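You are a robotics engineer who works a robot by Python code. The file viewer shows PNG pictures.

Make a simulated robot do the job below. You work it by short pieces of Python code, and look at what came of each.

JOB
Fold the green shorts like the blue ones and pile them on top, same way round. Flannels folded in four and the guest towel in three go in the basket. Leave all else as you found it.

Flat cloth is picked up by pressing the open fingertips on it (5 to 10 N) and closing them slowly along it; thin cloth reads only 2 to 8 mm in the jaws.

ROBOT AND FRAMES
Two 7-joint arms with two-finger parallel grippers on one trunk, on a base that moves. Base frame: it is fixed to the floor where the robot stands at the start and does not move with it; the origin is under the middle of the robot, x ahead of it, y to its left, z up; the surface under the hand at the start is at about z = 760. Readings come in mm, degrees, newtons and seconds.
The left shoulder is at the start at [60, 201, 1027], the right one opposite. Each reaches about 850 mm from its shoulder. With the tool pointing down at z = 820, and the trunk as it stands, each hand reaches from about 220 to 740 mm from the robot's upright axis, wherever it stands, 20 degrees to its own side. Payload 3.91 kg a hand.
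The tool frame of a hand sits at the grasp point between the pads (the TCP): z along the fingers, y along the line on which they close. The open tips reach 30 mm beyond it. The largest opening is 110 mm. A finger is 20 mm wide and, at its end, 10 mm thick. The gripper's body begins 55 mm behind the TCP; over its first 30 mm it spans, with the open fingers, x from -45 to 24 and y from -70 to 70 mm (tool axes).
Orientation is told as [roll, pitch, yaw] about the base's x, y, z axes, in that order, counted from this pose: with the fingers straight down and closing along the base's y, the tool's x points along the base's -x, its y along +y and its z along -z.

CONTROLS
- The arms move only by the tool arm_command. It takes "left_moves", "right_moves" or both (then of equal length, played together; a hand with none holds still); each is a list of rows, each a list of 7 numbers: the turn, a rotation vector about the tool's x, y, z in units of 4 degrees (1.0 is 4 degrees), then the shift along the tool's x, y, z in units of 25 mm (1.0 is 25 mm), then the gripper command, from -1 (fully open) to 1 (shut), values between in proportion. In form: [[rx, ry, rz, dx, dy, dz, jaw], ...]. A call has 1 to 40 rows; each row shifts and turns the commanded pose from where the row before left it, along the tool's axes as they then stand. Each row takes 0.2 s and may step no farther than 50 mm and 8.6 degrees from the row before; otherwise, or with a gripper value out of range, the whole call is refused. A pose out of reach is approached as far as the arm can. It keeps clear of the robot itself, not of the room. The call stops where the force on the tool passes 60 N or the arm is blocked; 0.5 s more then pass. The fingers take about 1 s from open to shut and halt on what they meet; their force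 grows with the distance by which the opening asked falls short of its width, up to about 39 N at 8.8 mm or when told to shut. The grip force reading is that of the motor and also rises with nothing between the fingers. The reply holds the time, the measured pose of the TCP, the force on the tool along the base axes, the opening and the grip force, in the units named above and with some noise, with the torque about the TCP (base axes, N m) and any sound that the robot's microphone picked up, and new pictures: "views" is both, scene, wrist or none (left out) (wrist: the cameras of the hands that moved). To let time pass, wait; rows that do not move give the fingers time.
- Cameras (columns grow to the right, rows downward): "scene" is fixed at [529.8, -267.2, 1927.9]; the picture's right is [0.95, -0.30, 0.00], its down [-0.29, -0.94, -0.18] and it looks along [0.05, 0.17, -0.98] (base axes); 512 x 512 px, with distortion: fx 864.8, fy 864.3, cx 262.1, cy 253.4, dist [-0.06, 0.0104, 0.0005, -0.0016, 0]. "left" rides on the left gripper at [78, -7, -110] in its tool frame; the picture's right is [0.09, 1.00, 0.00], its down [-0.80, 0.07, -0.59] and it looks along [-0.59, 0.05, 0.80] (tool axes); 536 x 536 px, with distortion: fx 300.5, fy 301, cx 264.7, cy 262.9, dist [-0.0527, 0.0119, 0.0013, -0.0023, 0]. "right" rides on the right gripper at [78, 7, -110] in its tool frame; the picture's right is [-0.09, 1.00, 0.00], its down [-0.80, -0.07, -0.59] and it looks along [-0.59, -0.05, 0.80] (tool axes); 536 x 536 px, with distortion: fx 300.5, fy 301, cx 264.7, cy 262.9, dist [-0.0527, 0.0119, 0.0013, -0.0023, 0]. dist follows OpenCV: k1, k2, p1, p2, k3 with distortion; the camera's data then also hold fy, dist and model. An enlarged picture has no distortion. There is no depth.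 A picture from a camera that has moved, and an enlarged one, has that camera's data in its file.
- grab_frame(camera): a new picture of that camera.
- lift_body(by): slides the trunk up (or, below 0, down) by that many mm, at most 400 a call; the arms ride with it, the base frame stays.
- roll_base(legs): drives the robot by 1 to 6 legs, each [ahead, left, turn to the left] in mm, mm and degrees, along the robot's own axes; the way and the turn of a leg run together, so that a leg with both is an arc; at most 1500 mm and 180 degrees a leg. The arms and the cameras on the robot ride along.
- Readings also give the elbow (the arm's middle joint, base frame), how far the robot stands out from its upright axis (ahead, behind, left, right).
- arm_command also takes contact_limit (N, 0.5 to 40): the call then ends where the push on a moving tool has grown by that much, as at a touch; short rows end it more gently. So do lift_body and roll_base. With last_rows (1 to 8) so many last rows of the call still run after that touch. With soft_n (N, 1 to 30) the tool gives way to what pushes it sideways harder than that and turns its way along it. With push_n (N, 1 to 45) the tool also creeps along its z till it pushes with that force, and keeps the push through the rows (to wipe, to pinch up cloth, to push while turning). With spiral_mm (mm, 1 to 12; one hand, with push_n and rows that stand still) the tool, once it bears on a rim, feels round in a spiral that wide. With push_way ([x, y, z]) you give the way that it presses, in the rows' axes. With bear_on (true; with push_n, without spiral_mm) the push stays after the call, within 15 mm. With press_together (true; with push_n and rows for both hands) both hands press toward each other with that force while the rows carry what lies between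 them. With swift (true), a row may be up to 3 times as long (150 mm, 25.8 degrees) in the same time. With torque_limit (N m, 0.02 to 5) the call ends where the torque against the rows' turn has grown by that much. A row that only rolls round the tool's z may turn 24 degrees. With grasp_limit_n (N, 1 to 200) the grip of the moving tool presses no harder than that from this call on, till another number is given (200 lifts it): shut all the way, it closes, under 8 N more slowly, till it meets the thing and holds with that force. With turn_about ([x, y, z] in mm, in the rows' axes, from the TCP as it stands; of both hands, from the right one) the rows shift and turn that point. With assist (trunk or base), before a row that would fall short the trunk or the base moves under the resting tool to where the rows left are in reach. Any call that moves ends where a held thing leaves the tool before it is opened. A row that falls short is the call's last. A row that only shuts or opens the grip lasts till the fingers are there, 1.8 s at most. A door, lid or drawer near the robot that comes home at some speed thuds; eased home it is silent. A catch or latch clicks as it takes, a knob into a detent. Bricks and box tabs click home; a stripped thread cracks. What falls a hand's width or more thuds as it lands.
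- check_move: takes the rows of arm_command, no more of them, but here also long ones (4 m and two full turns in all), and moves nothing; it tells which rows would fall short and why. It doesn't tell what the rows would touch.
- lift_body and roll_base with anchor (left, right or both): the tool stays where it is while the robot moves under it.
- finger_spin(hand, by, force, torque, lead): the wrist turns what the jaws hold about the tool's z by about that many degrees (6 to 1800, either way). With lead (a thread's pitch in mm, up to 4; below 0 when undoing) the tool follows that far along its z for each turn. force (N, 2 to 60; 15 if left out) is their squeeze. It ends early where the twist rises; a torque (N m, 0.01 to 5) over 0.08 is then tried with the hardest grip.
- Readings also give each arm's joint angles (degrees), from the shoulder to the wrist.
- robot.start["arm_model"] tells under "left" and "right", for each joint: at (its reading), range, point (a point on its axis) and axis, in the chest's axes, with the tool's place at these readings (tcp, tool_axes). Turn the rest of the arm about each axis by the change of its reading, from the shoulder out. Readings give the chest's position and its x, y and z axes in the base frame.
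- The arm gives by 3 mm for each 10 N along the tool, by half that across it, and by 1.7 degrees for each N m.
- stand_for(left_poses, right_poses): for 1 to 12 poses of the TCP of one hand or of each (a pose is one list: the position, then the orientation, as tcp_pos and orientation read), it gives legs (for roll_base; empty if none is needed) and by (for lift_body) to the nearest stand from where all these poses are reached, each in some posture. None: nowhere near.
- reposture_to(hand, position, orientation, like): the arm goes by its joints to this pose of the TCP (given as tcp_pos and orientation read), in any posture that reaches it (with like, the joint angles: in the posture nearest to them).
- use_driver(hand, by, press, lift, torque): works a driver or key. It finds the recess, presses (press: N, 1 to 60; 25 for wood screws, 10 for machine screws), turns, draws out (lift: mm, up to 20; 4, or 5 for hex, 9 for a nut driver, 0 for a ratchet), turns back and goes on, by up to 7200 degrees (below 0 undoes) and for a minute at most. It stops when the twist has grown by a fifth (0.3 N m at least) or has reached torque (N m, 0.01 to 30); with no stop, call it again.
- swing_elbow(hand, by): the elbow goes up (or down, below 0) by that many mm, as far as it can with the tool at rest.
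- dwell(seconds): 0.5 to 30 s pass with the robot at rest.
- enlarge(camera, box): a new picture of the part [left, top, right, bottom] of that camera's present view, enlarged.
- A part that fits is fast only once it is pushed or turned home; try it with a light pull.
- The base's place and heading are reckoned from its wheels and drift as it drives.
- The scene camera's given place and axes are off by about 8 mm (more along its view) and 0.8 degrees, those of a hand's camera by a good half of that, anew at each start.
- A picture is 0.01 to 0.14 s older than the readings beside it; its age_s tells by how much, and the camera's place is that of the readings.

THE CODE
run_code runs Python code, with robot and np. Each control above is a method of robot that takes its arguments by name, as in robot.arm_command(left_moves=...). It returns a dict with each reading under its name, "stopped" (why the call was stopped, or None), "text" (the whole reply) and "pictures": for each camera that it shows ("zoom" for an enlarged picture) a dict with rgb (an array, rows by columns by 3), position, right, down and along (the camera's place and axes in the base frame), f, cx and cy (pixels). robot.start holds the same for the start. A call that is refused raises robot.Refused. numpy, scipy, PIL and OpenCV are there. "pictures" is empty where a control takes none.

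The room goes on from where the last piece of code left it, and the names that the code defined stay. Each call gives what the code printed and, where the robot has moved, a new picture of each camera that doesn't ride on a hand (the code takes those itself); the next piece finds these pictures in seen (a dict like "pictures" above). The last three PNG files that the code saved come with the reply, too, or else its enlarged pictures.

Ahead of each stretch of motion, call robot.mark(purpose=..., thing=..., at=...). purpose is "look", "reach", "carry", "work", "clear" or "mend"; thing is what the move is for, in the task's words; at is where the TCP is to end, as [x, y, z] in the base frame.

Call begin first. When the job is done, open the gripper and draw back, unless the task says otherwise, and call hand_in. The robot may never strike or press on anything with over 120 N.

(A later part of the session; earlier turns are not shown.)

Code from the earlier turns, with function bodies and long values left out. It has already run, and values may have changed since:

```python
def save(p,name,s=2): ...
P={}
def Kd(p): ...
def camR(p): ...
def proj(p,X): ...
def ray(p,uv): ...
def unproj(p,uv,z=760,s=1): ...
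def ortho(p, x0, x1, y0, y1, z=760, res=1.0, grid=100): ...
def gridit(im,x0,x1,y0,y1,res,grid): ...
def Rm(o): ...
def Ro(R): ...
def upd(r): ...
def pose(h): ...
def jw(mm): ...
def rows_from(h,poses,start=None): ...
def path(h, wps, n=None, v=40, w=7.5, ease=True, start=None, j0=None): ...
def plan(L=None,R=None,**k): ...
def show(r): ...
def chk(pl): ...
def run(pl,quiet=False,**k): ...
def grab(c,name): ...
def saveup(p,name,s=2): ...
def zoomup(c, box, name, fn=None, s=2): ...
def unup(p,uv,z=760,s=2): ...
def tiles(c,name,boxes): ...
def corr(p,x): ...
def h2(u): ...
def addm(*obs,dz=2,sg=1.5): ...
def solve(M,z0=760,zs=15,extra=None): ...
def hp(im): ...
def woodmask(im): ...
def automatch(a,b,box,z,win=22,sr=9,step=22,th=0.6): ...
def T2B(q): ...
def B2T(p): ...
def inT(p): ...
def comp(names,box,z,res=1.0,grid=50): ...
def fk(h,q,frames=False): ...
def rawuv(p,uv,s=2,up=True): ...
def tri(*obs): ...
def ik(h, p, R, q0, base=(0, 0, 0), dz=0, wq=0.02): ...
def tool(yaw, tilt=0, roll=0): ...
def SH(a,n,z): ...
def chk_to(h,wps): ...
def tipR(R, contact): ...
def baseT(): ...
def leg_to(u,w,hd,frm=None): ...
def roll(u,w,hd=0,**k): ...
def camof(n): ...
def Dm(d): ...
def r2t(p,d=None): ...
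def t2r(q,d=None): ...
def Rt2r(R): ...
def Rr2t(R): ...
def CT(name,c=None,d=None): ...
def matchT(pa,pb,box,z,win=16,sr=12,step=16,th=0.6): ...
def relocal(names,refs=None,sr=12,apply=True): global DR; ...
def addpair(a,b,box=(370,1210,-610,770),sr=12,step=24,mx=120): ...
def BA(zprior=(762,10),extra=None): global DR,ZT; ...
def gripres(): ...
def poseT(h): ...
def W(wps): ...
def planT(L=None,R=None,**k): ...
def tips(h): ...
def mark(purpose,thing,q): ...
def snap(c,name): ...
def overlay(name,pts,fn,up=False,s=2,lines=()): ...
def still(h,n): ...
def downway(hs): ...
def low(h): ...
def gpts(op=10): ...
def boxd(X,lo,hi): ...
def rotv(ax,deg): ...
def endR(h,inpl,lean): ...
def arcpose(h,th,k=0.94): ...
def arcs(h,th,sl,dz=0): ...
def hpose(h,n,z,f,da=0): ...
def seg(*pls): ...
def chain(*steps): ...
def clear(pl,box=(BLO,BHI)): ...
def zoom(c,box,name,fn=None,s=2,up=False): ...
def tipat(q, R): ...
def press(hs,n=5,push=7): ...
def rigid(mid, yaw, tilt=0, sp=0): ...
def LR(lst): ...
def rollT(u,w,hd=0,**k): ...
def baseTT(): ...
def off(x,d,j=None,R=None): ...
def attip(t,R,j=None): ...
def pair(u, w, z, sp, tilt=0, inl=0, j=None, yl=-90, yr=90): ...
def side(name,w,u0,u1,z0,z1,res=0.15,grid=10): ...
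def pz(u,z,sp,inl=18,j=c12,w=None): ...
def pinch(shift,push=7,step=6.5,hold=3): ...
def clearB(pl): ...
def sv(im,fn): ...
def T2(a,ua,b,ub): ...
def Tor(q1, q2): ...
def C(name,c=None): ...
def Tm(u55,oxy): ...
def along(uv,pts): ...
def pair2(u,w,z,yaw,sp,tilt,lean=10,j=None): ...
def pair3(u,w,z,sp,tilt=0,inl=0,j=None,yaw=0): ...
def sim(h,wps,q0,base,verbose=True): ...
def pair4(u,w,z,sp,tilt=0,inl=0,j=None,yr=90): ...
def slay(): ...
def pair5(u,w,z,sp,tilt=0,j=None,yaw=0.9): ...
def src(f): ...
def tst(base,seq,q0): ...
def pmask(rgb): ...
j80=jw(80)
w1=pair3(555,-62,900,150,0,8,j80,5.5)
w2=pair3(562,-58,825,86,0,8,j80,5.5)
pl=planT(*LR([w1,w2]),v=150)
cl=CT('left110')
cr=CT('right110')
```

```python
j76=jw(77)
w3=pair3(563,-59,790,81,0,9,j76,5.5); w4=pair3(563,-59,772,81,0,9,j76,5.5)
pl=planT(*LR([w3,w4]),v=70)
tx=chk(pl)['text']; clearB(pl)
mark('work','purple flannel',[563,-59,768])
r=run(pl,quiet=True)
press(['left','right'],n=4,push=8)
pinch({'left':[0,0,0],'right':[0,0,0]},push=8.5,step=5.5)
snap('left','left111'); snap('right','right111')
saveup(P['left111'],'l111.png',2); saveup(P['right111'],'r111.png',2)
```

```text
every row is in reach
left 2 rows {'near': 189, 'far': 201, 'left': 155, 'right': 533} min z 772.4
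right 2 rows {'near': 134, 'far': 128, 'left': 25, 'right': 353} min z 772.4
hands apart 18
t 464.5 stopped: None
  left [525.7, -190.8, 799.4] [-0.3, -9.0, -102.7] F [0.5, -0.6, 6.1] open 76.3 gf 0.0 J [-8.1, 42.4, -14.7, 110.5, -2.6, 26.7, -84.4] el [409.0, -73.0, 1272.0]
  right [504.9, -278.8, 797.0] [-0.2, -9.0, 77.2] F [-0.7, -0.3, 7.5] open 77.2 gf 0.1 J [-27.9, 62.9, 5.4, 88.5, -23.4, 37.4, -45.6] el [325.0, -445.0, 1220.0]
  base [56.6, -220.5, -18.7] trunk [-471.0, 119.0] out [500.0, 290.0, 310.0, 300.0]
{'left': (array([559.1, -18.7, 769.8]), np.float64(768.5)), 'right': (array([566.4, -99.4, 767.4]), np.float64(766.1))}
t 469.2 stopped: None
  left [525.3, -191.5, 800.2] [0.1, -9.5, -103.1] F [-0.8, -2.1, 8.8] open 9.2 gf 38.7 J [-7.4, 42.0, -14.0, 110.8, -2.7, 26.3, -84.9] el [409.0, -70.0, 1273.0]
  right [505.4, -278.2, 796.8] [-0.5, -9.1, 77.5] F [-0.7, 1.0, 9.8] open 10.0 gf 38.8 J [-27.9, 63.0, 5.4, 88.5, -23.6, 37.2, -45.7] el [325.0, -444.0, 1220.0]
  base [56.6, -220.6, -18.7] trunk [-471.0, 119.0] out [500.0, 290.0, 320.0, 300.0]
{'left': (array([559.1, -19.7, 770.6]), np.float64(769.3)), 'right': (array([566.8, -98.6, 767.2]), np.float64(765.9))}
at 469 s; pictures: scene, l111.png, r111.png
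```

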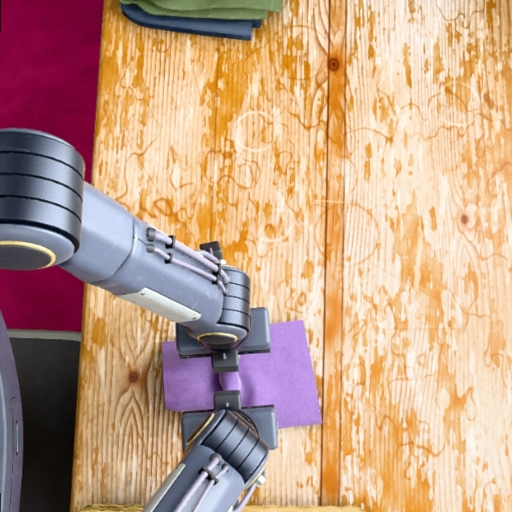

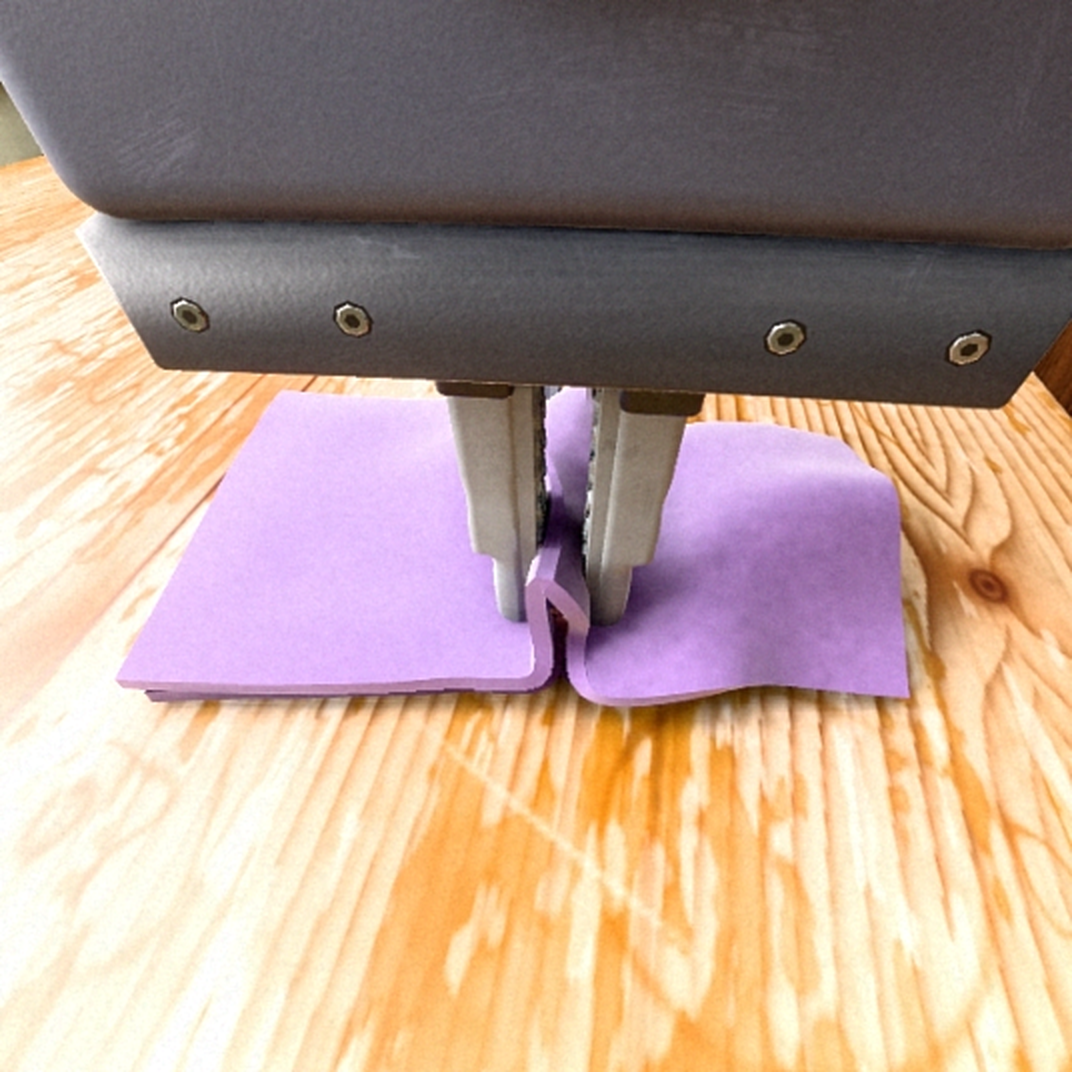

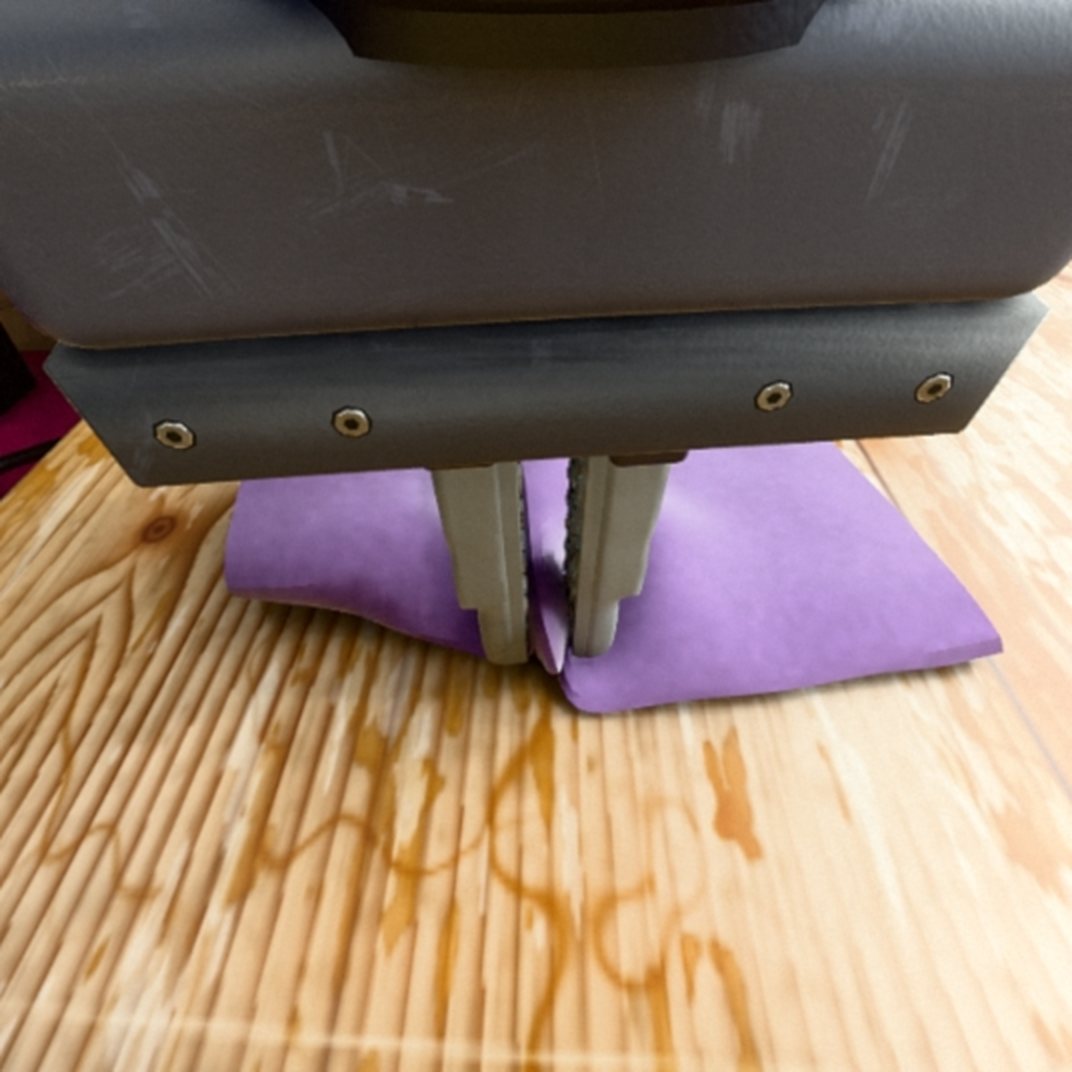

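```python
cl=CT('left111');cr=CT('right111')
for uv in [(116,683),(146,692),(908,697),(278,392)]: print('L',uv,unup(cl,uv,767))
for uv in [(1002,650),(228,588),(590,712)]: print('R',uv,unup(cr,uv,767))
w1=pair3(560,-59,840,82,0,9,None,5.5); w2=pair3(540,-80,930,84,0,9,None,4); w3=pair3(500,-130,1000,84,0,9,None,2)
pl=planT(*LR([w1,w2,w3]),v=110)
tx=chk(pl)['text']; clearB(pl)
mark('carry','purple flannel',[500,-130,1000])
r=run(pl)
snap('left','left112'); snap('right','right112')
zoomup('left',[380,480,780,880],'left112a',fn='a.png'); zoomup('right',[340,500,740,900],'right112a',fn='b.png')
saveup(P['left112'],'l112.png',2)
```

```text
L (116, 683) [[658.5  26.2 767. ]]
L (146, 692) [[649.6  26.9 767. ]]
L (908, 697) [[472.5  -4.8 767. ]]
L (278, 392) [[ 685.8 -106.5  767. ]]
R (1002, 650) [[ 684.6 -105.8  767. ]]
R (228, 588) [[476.4 -85.9 767. ]]
R (590, 712) [[ 577.4 -123.4  767. ]]
every row is in reach
left 7 rows {'near': 190, 'far': 203, 'left': 158, 'right': 512} min z 790.8
right 7 rows {'near': 134, 'far': 132, 'left': 40, 'right': 356} min z 787.9
hands apart 19
t 471.1 stopped: None
  left [447.0, -239.0, 1026.3] [-0.2, -9.0, -105.9] F [-0.3, -3.1, 0.3] open 9.0 gf 38.9 J [-31.3, 12.0, -11.4, 109.8, -9.3, 62.2, -62.3] el [261.0, 2.0, 1350.0]
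  right [422.2, -327.4, 1025.9] [0.4, -9.0, 74.0] F [1.8, 2.9, -0.9] open 9.9 gf 38.5 J [-28.2, 26.9, 12.2, 99.0, -15.2, 63.2, -45.4] el [164.0, -511.0, 1335.0]
  base [56.6, -220.5, -18.7] trunk [-471.0, 119.0] out [440.0, 290.0, 350.0, 300.0]
at 472 s; pictures: scene, a.png, b.png, l112.png
```

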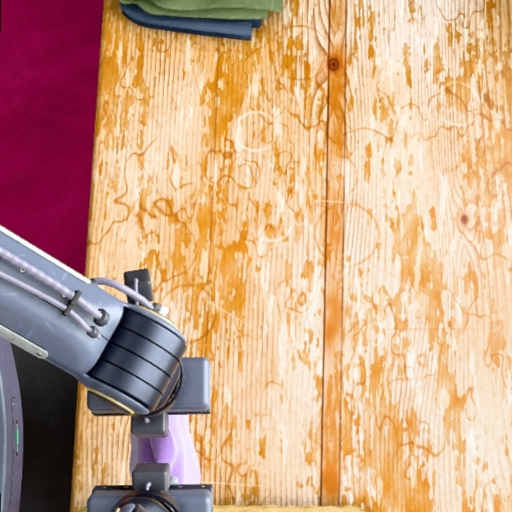

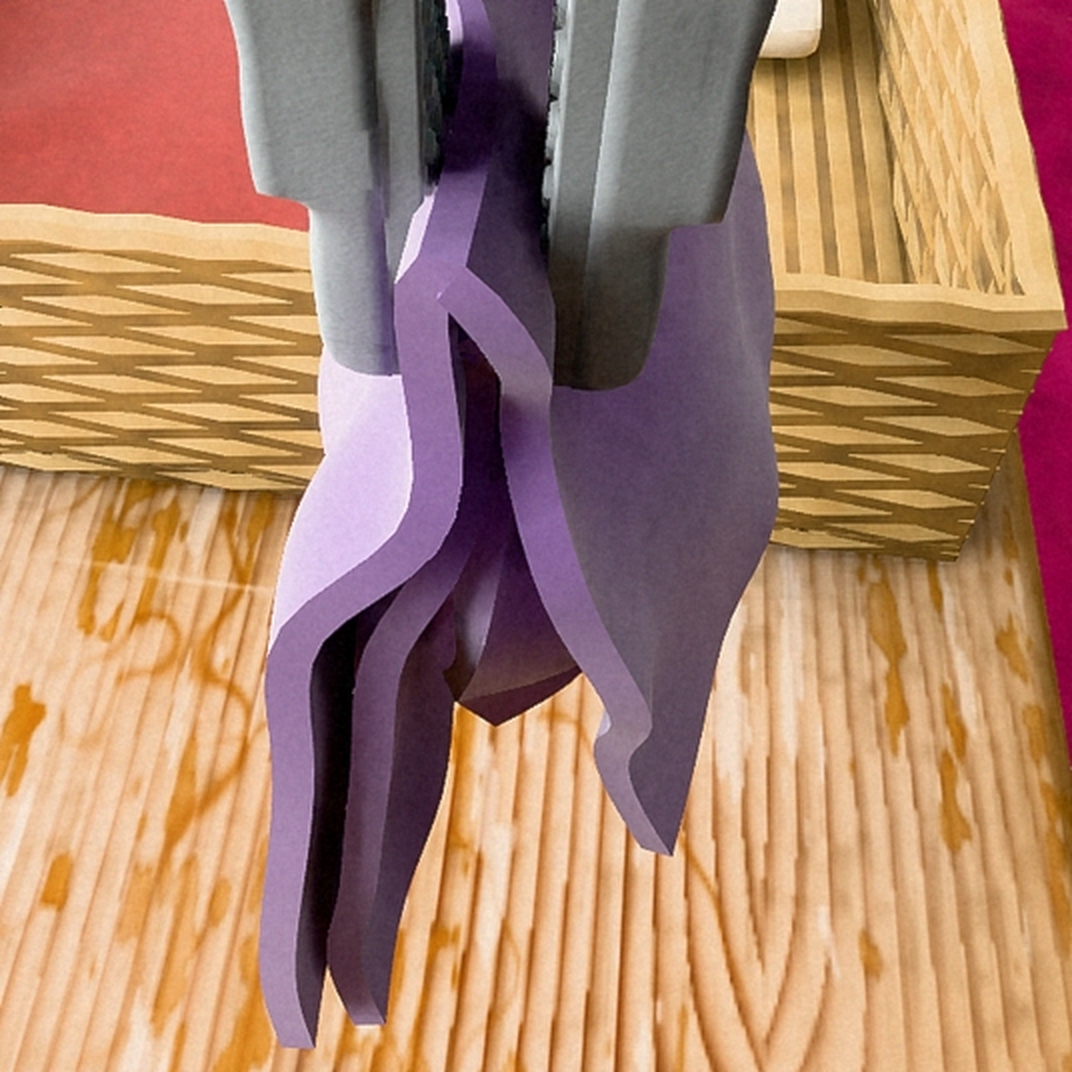

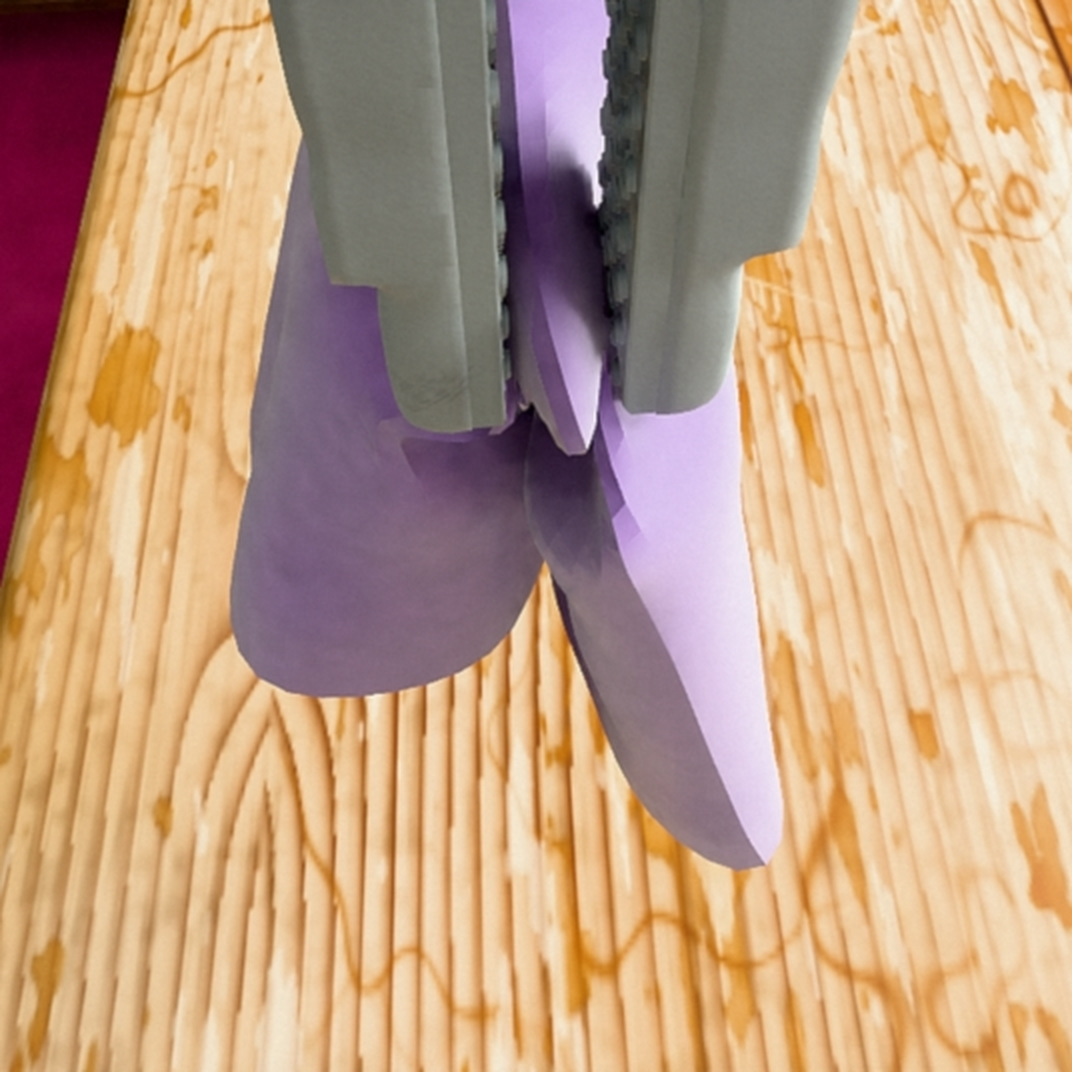

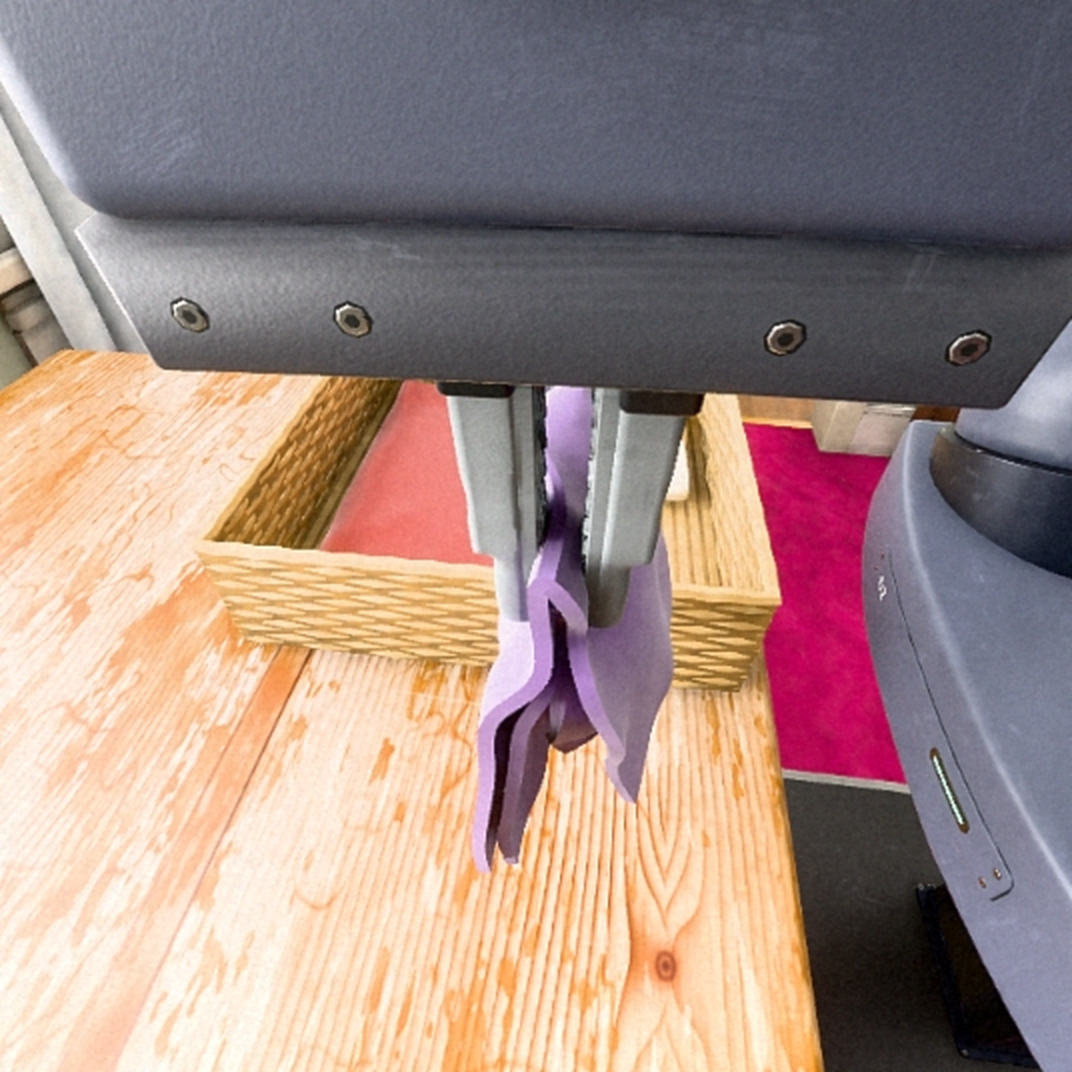

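```python
TH=45; g=np.array([np.cos(np.radians(TH)),np.sin(np.radians(TH))]); Cc=np.array([595.,15.])
def pg(s,z,sp=81,j=None,tilt=0): 
    c_=Cc+s*g; return pair3(c_[0],c_[1],z,sp,tilt,9,j,TH)
a=[pair3(570,-20,960,81,0,9,None,25),pg(40,890)]
b=[pg(15,870),pg(-10,856)]
c=[pg(2,846),pg(8,836)]
pl=chain((*LR(a),dict(v=110)),(*LR(b),dict(v=50)),(*LR(c),dict(v=35)))
tx=chk(pl)['text']; clearB(pl); print(tx[:300])
if 'every row' in tx:
    mark('mend','purple flannel',[*(Cc+8*g),836])
    r=run(pl)
snap('left','left113'); snap('right','right113')
saveup(P['left113'],'l113.png',2); saveup(P['right113'],'r113.png',2)
```

```text
every row is in reach
left 10 rows {'near': 215, 'far': 274, 'left': 190, 'right': 526} min z 836.4
right 10 rows {'near': 181, 'far': 142, 'left': 136, 'right': 401} min z 836.4
hands apart 18
every row is in reach
t 474.2 stopped: None
  left [557.9, -129.5, 865.8] [0.3, -8.8, -64.0] F [2.0, -2.2, 0.8] open 8.8 gf 38.5 J [-11.1, 30.3, -24.6, 111.3, -1.0, 31.7, -54.9] el [359.0, -41.0, 1313.0]
  right [596.9, -213.1, 865.3] [0.4, -9.1, 115.6] F [-0.2, 2.0, -0.2] open 9.5 gf 37.0 J [-30.4, 76.7, 17.3, 47.7, -25.1, 72.2, -85.8] el [358.0, -403.0, 1157.0]
  base [56.7, -220.5, -18.7] trunk [-471.0, 119.0] out [600.0, 290.0, 340.0, 300.0]
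at 474 s; pictures: scene, l113.png, r113.png
```

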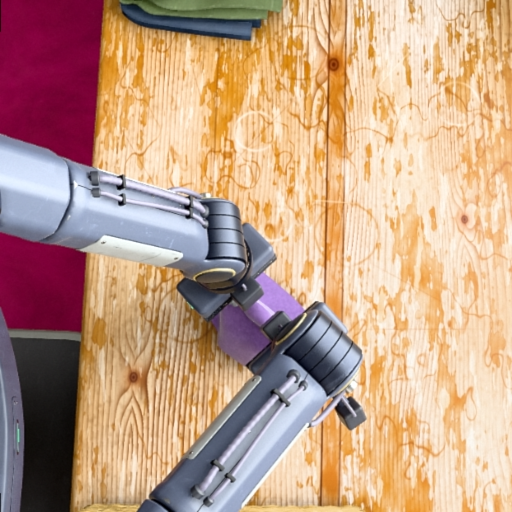

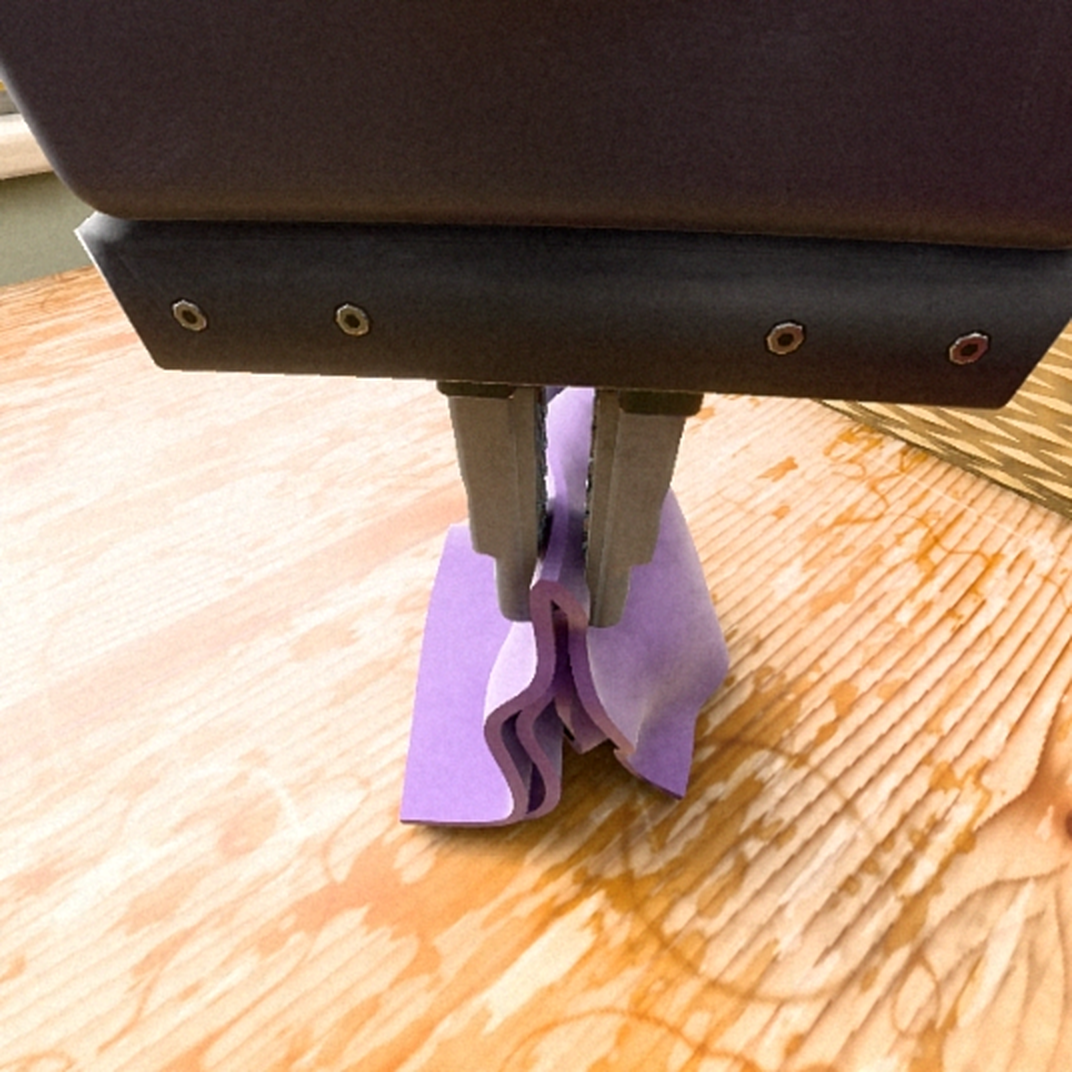

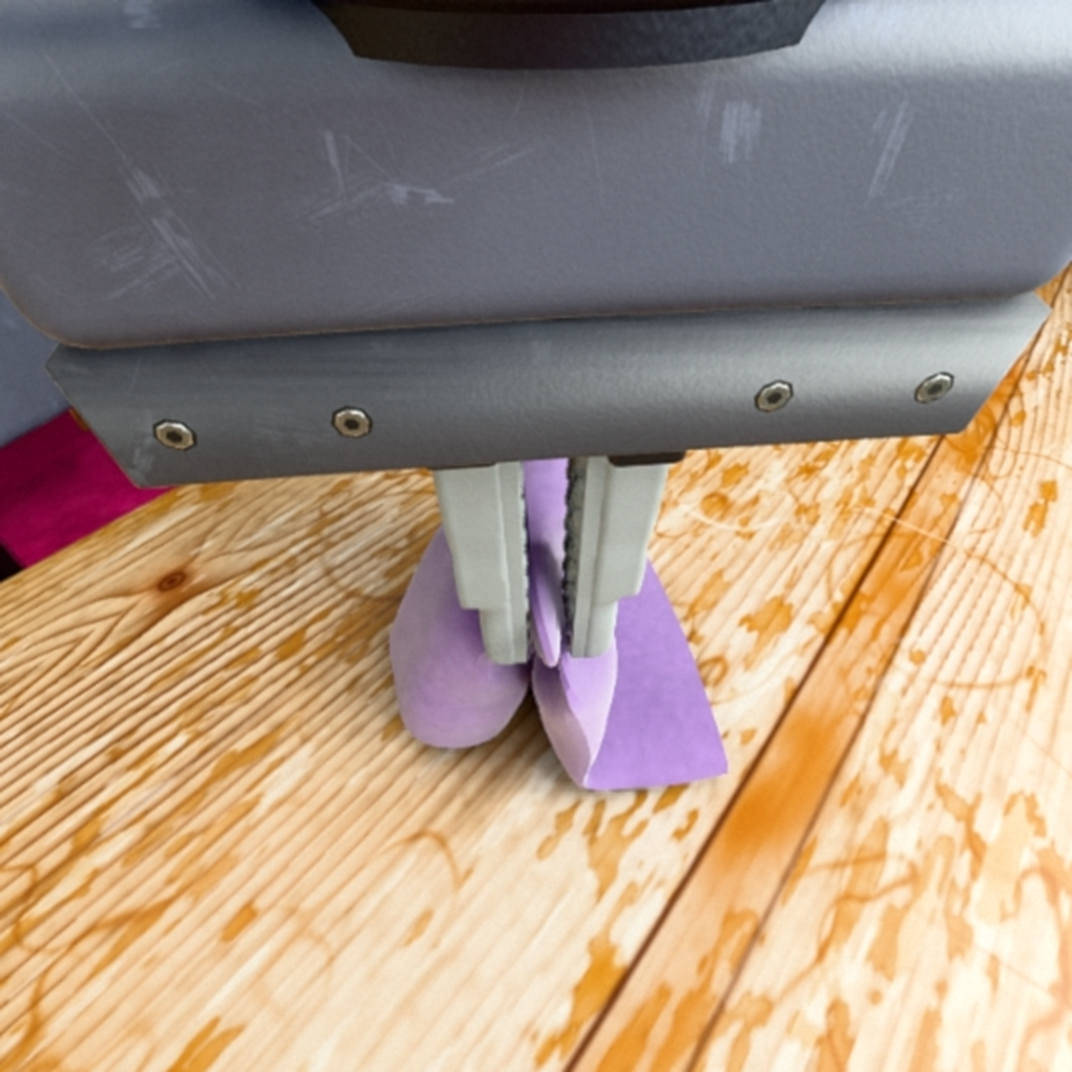

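```python
b=[pg(-2,818),pg(-10,798),pg(-14,776)]
pl=planT(*LR(b),v=40)
tx=chk(pl)['text']; clearB(pl); print(tx[:300])
r=run(pl)
snap('left','left114'); snap('right','right114')
saveup(P['left114'],'l114.png',2); saveup(P['right114'],'r114.png',2)
```

```text
every row is in reach
left 2 rows {'near': 230, 'far': 265, 'left': 182, 'right': 560} min z 776.4
right 2 rows {'near': 228, 'far': 96, 'left': 87, 'right': 451} min z 776.4
hands apart 19
every row is in reach
t 475.2 stopped: None
  left [537.0, -140.5, 809.0] [0.2, -9.6, -63.1] F [2.7, -1.1, 6.9] open 8.8 gf 38.5 J [-7.0, 37.5, -20.9, 115.8, 1.1, 19.3, -55.3] el [393.0, -54.0, 1288.0]
  right [577.2, -221.6, 807.4] [-0.3, -8.7, 116.7] F [1.3, 1.0, 2.8] open 9.5 gf 37.1 J [-28.0, 77.8, 15.8, 57.0, -27.0, 61.7, -85.1] el [363.0, -414.0, 1148.0]
  base [56.6, -220.5, -18.7] trunk [-471.0, 119.0] out [580.0, 290.0, 330.0, 300.0]
at 475 s; pictures: scene, l114.png, r114.png
```

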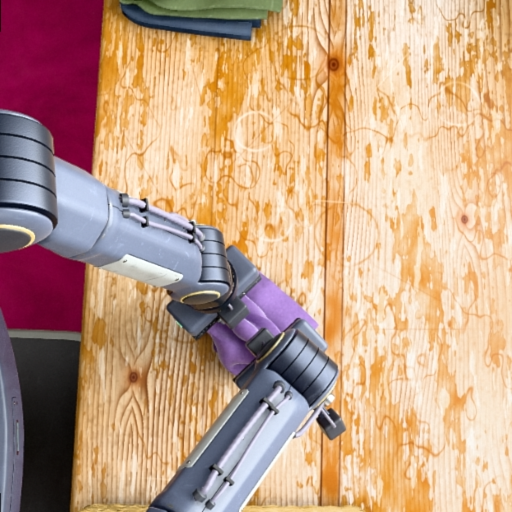

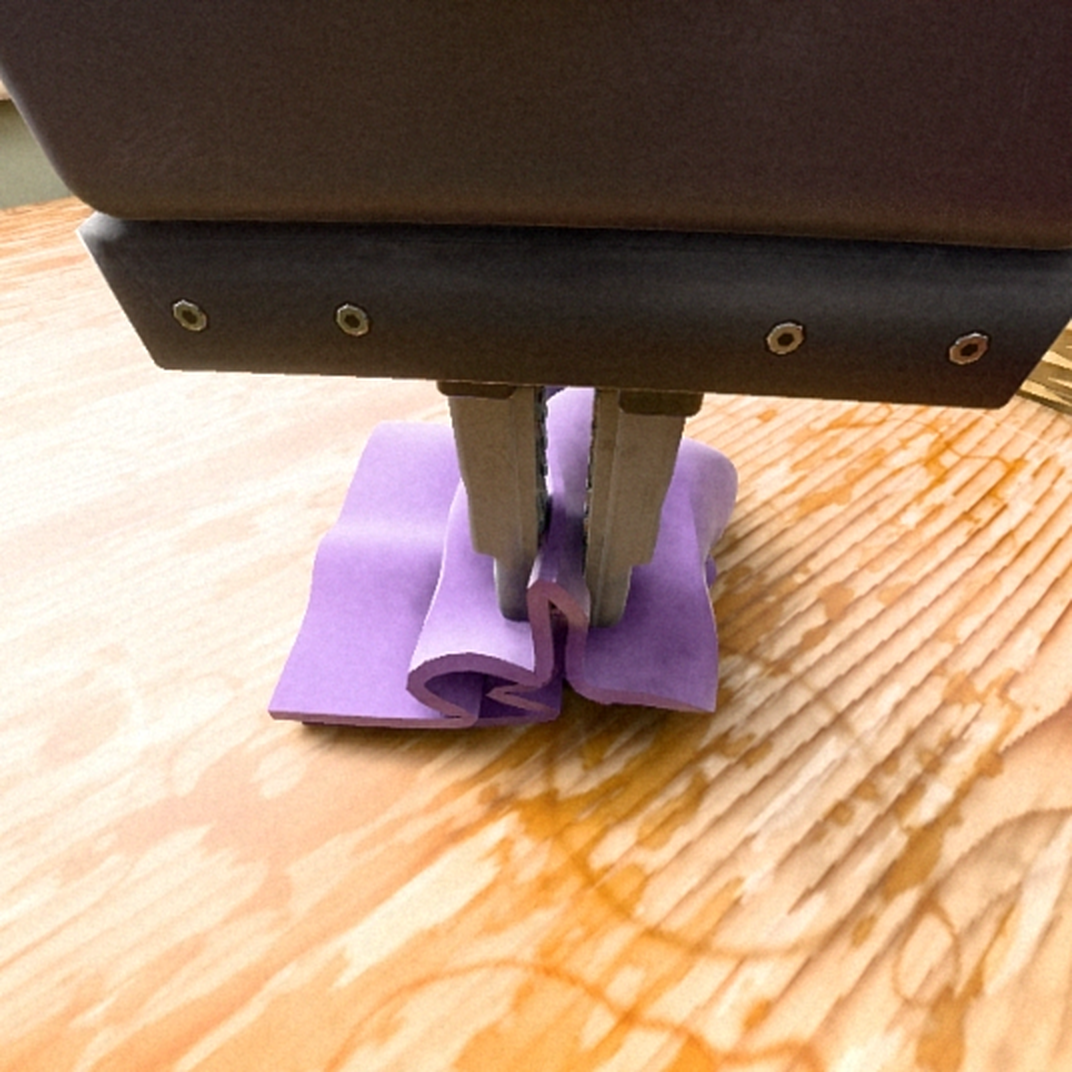

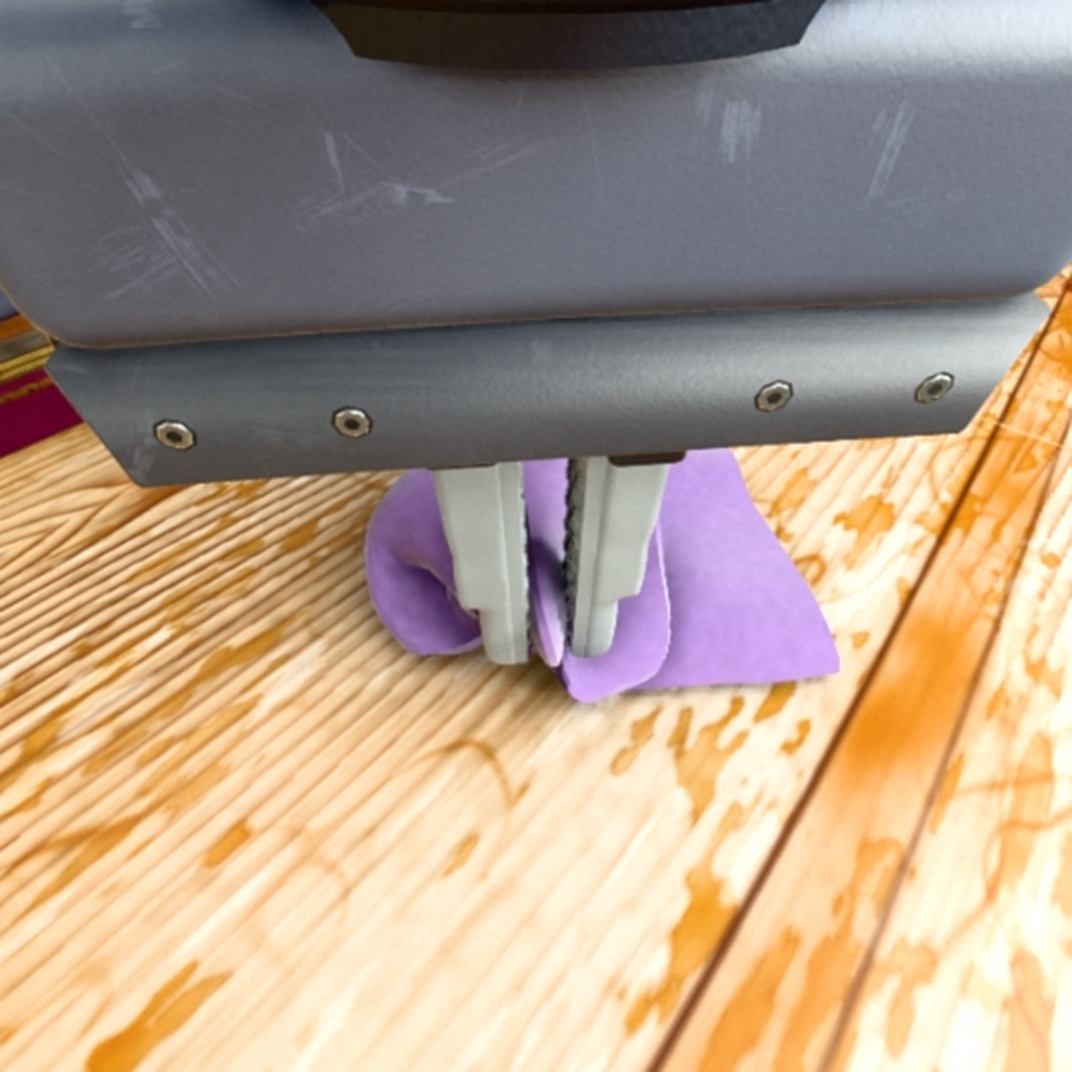

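```python
b=[pg(-24,792),pg(-60,800),pg(-88,792)]
o_=[pg(-88,790,j=jw(40))]
pl=chain((*LR(b),dict(v=70)),(*LR(o_),dict(n=4)))
tx=chk(pl)['text']; clearB(pl); print(tx[:300])
r=run(pl,quiet=True)
up=pg(-88,835,sp=90,j=jw(50))
nrm=np.array([-g[1],g[0]])
cL_=Cc-25*g+52*nrm
L_=[up['left'],attip([cL_[0],cL_[1],850],tool(-45,0,0),jw(52))]
R_=[up['right'],attip([440,-130,900],tool(135,0,0),jw(52))]
pl=planT(L=L_,R=R_,v=120)
tx=chk(pl)['text']; clearB(pl); print(tx[:300])
mark('reach','purple flannel',[cL_[0],cL_[1],850])
r=run(pl)
snap('left','left115'); snap('right','right115'); snap('scene','sc115')
saveup(P['left115'],'l115.png',2); saveup(P['right115'],'r115.png',2)
```

```text
every row is in reach
left 6 rows {'near': 158, 'far': 267, 'left': 132, 'right': 508} min z 790.4
right 6 rows {'near': 156, 'far': 102, 'left': 55, 'right': 401} min z 790.4
hands apart 19
every row is in reach
every row is in reach
left 7 rows {'near': 161, 'far': 270, 'left': 136, 'right': 509} min z 806.5
right 7 rows {'near': 69, 'far': 110, 'left': 65, 'right': 402} min z 806.0
hands apart 12
every row is in reach
t 479.5 stopped: None
  left [523.3, -139.6, 879.3] [-0.2, 0.2, -63.2] F [-0.2, 0.1, 0.2] open 53.0 gf 0.1 J [-26.6, 31.7, -35.4, 113.0, -3.8, 39.0, -45.7] el [336.0, -81.0, 1325.0]
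  right [375.7, -263.3, 929.9] [-0.3, 0.1, 116.5] F [0.6, -0.4, 0.0] open 52.9 gf 0.1 J [-36.2, 39.1, 16.0, 108.3, -29.0, 53.3, -63.9] el [219.0, -463.0, 1317.0]
  base [56.6, -220.5, -18.7] trunk [-471.0, 119.0] out [470.0, 290.0, 300.0, 300.0]
at 480 s; pictures: scene, l115.png, r115.png
```

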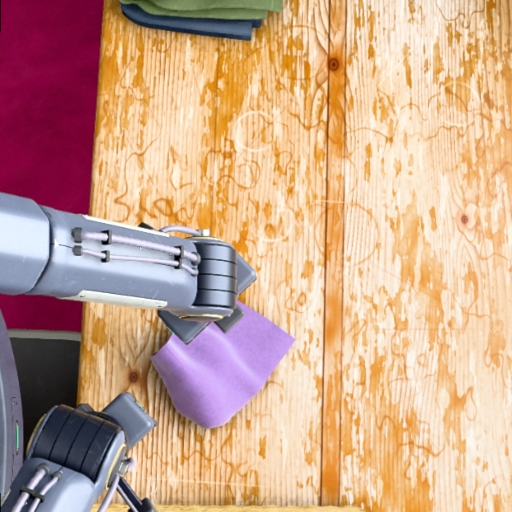

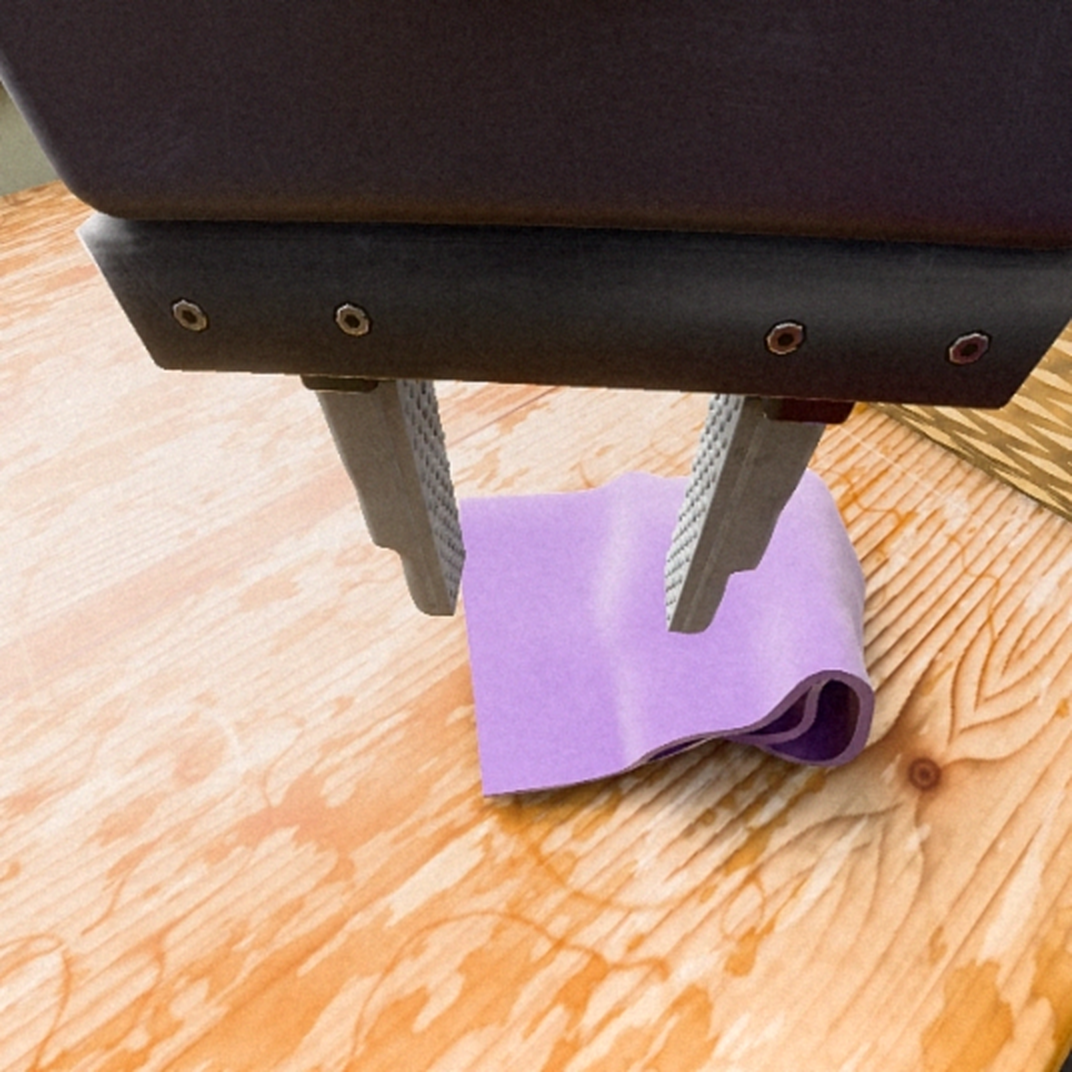

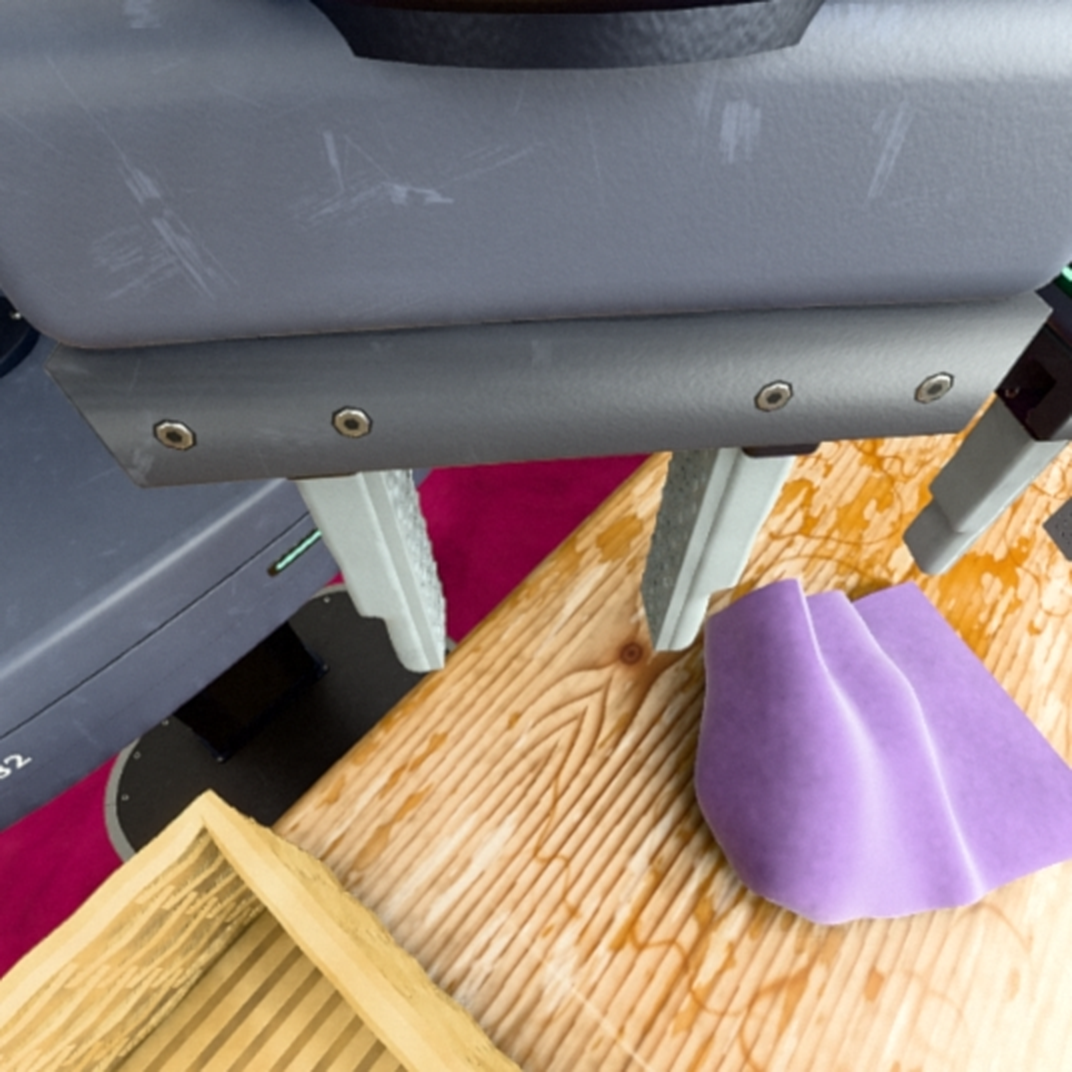

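```python
cl=CT('left115');cr=CT('right115')
print('c1',T2(cl,(484,795),cr,(914,583)))
for uv,z in [((484,795),768),((560,784),768),((630,767),769),((700,736),780),((470,650),768),((462,500),768)]: print(uv,unup(cl,uv,z))
zoomup('left',[440,640,900,860],'left115a',fn='a.png')
```

```text
c1 (array([531.5,  73.5, 770.4]), [0.9, 0.9])
(484, 795) [[531.2  73.2 768. ]]
(560, 784) [[517.3  50.8 768. ]]
(630, 767) [[505.7  28.4 769. ]]
(700, 736) [[496.3   5.9 780. ]]
(470, 650) [[578.7  44.5 768. ]]
(462, 500) [[644.1   1.8 768. ]]
at 480 s; pictures: a.png
```

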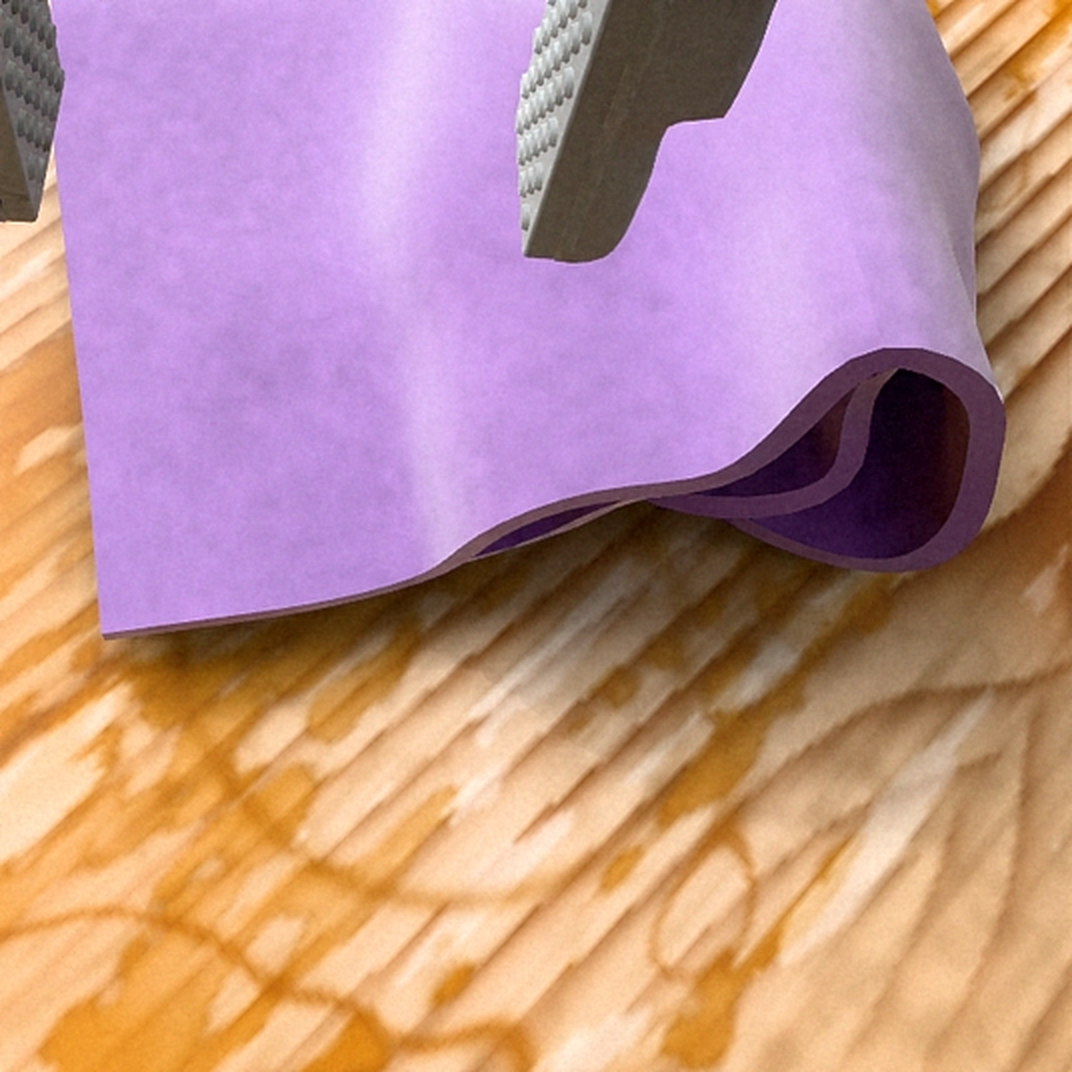

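```python
c1=np.array([531.5,73.3]); e2=np.array([-0.5,-0.866]); e1=np.array([0.854,-0.52])
pc=c1+39*e2+13*e1; Rl=tool(-30,0,0)
pl=planT(L=[attip([pc[0],pc[1],800],Rl,jw(48)),attip([pc[0],pc[1],773],Rl,jw(48))],v=80)
mark('mend','purple flannel',[pc[0],pc[1],768])
r=run(pl,quiet=True)
press(['left'],n=4,push=7)
pinch({'left':[12*e2[0],12*e2[1],0]},push=7,step=5.5)
snap('left','left116'); zoomup('left',[340,460,860,820],'left116a',fn='a.png')
```

```text
t 481.9 stopped: None
  left [507.0, -135.5, 800.9] [-0.1, -0.2, -48.4] F [0.1, 0.2, 3.9] open 47.6 gf 0.4 J [-20.2, 42.2, -32.5, 117.5, 3.5, 23.2, -37.5] el [384.0, -110.0, 1289.0]
  right [375.5, -263.5, 929.4] [-0.3, 0.0, 116.6] F [0.7, -0.5, 0.1] open 52.9 gf 0.1 J [-36.1, 39.2, 16.0, 108.3, -29.0, 53.3, -63.9] el [220.0, -463.0, 1316.0]
  base [56.6, -220.5, -18.7] trunk [-471.0, 119.0] out [450.0, 290.0, 290.0, 300.0]
{'left': (array([523.7,  32.5, 770.9]), np.float64(770.9))}
t 484.5 stopped: None
  left [499.1, -143.2, 798.9] [0.3, -0.1, -48.5] F [2.2, 1.7, 6.9] open 8.2 gf 15.1 J [-22.2, 42.9, -32.8, 118.7, 3.6, 22.0, -35.8] el [381.0, -119.0, 1289.0]
  right [375.6, -263.4, 929.4] [-0.3, 0.0, 116.6] F [0.7, -0.5, 0.0] open 52.9 gf 0.2 J [-36.1, 39.2, 16.0, 108.3, -29.0, 53.3, -64.0] el [220.0, -463.0, 1316.0]
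  base [56.6, -220.5, -18.7] trunk [-471.0, 119.0] out [440.0, 290.0, 290.0, 300.0]
{'left': (array([518.7,  22.9, 768.9]), np.float64(768.9))}
at 485 s; pictures: scene, a.png
```

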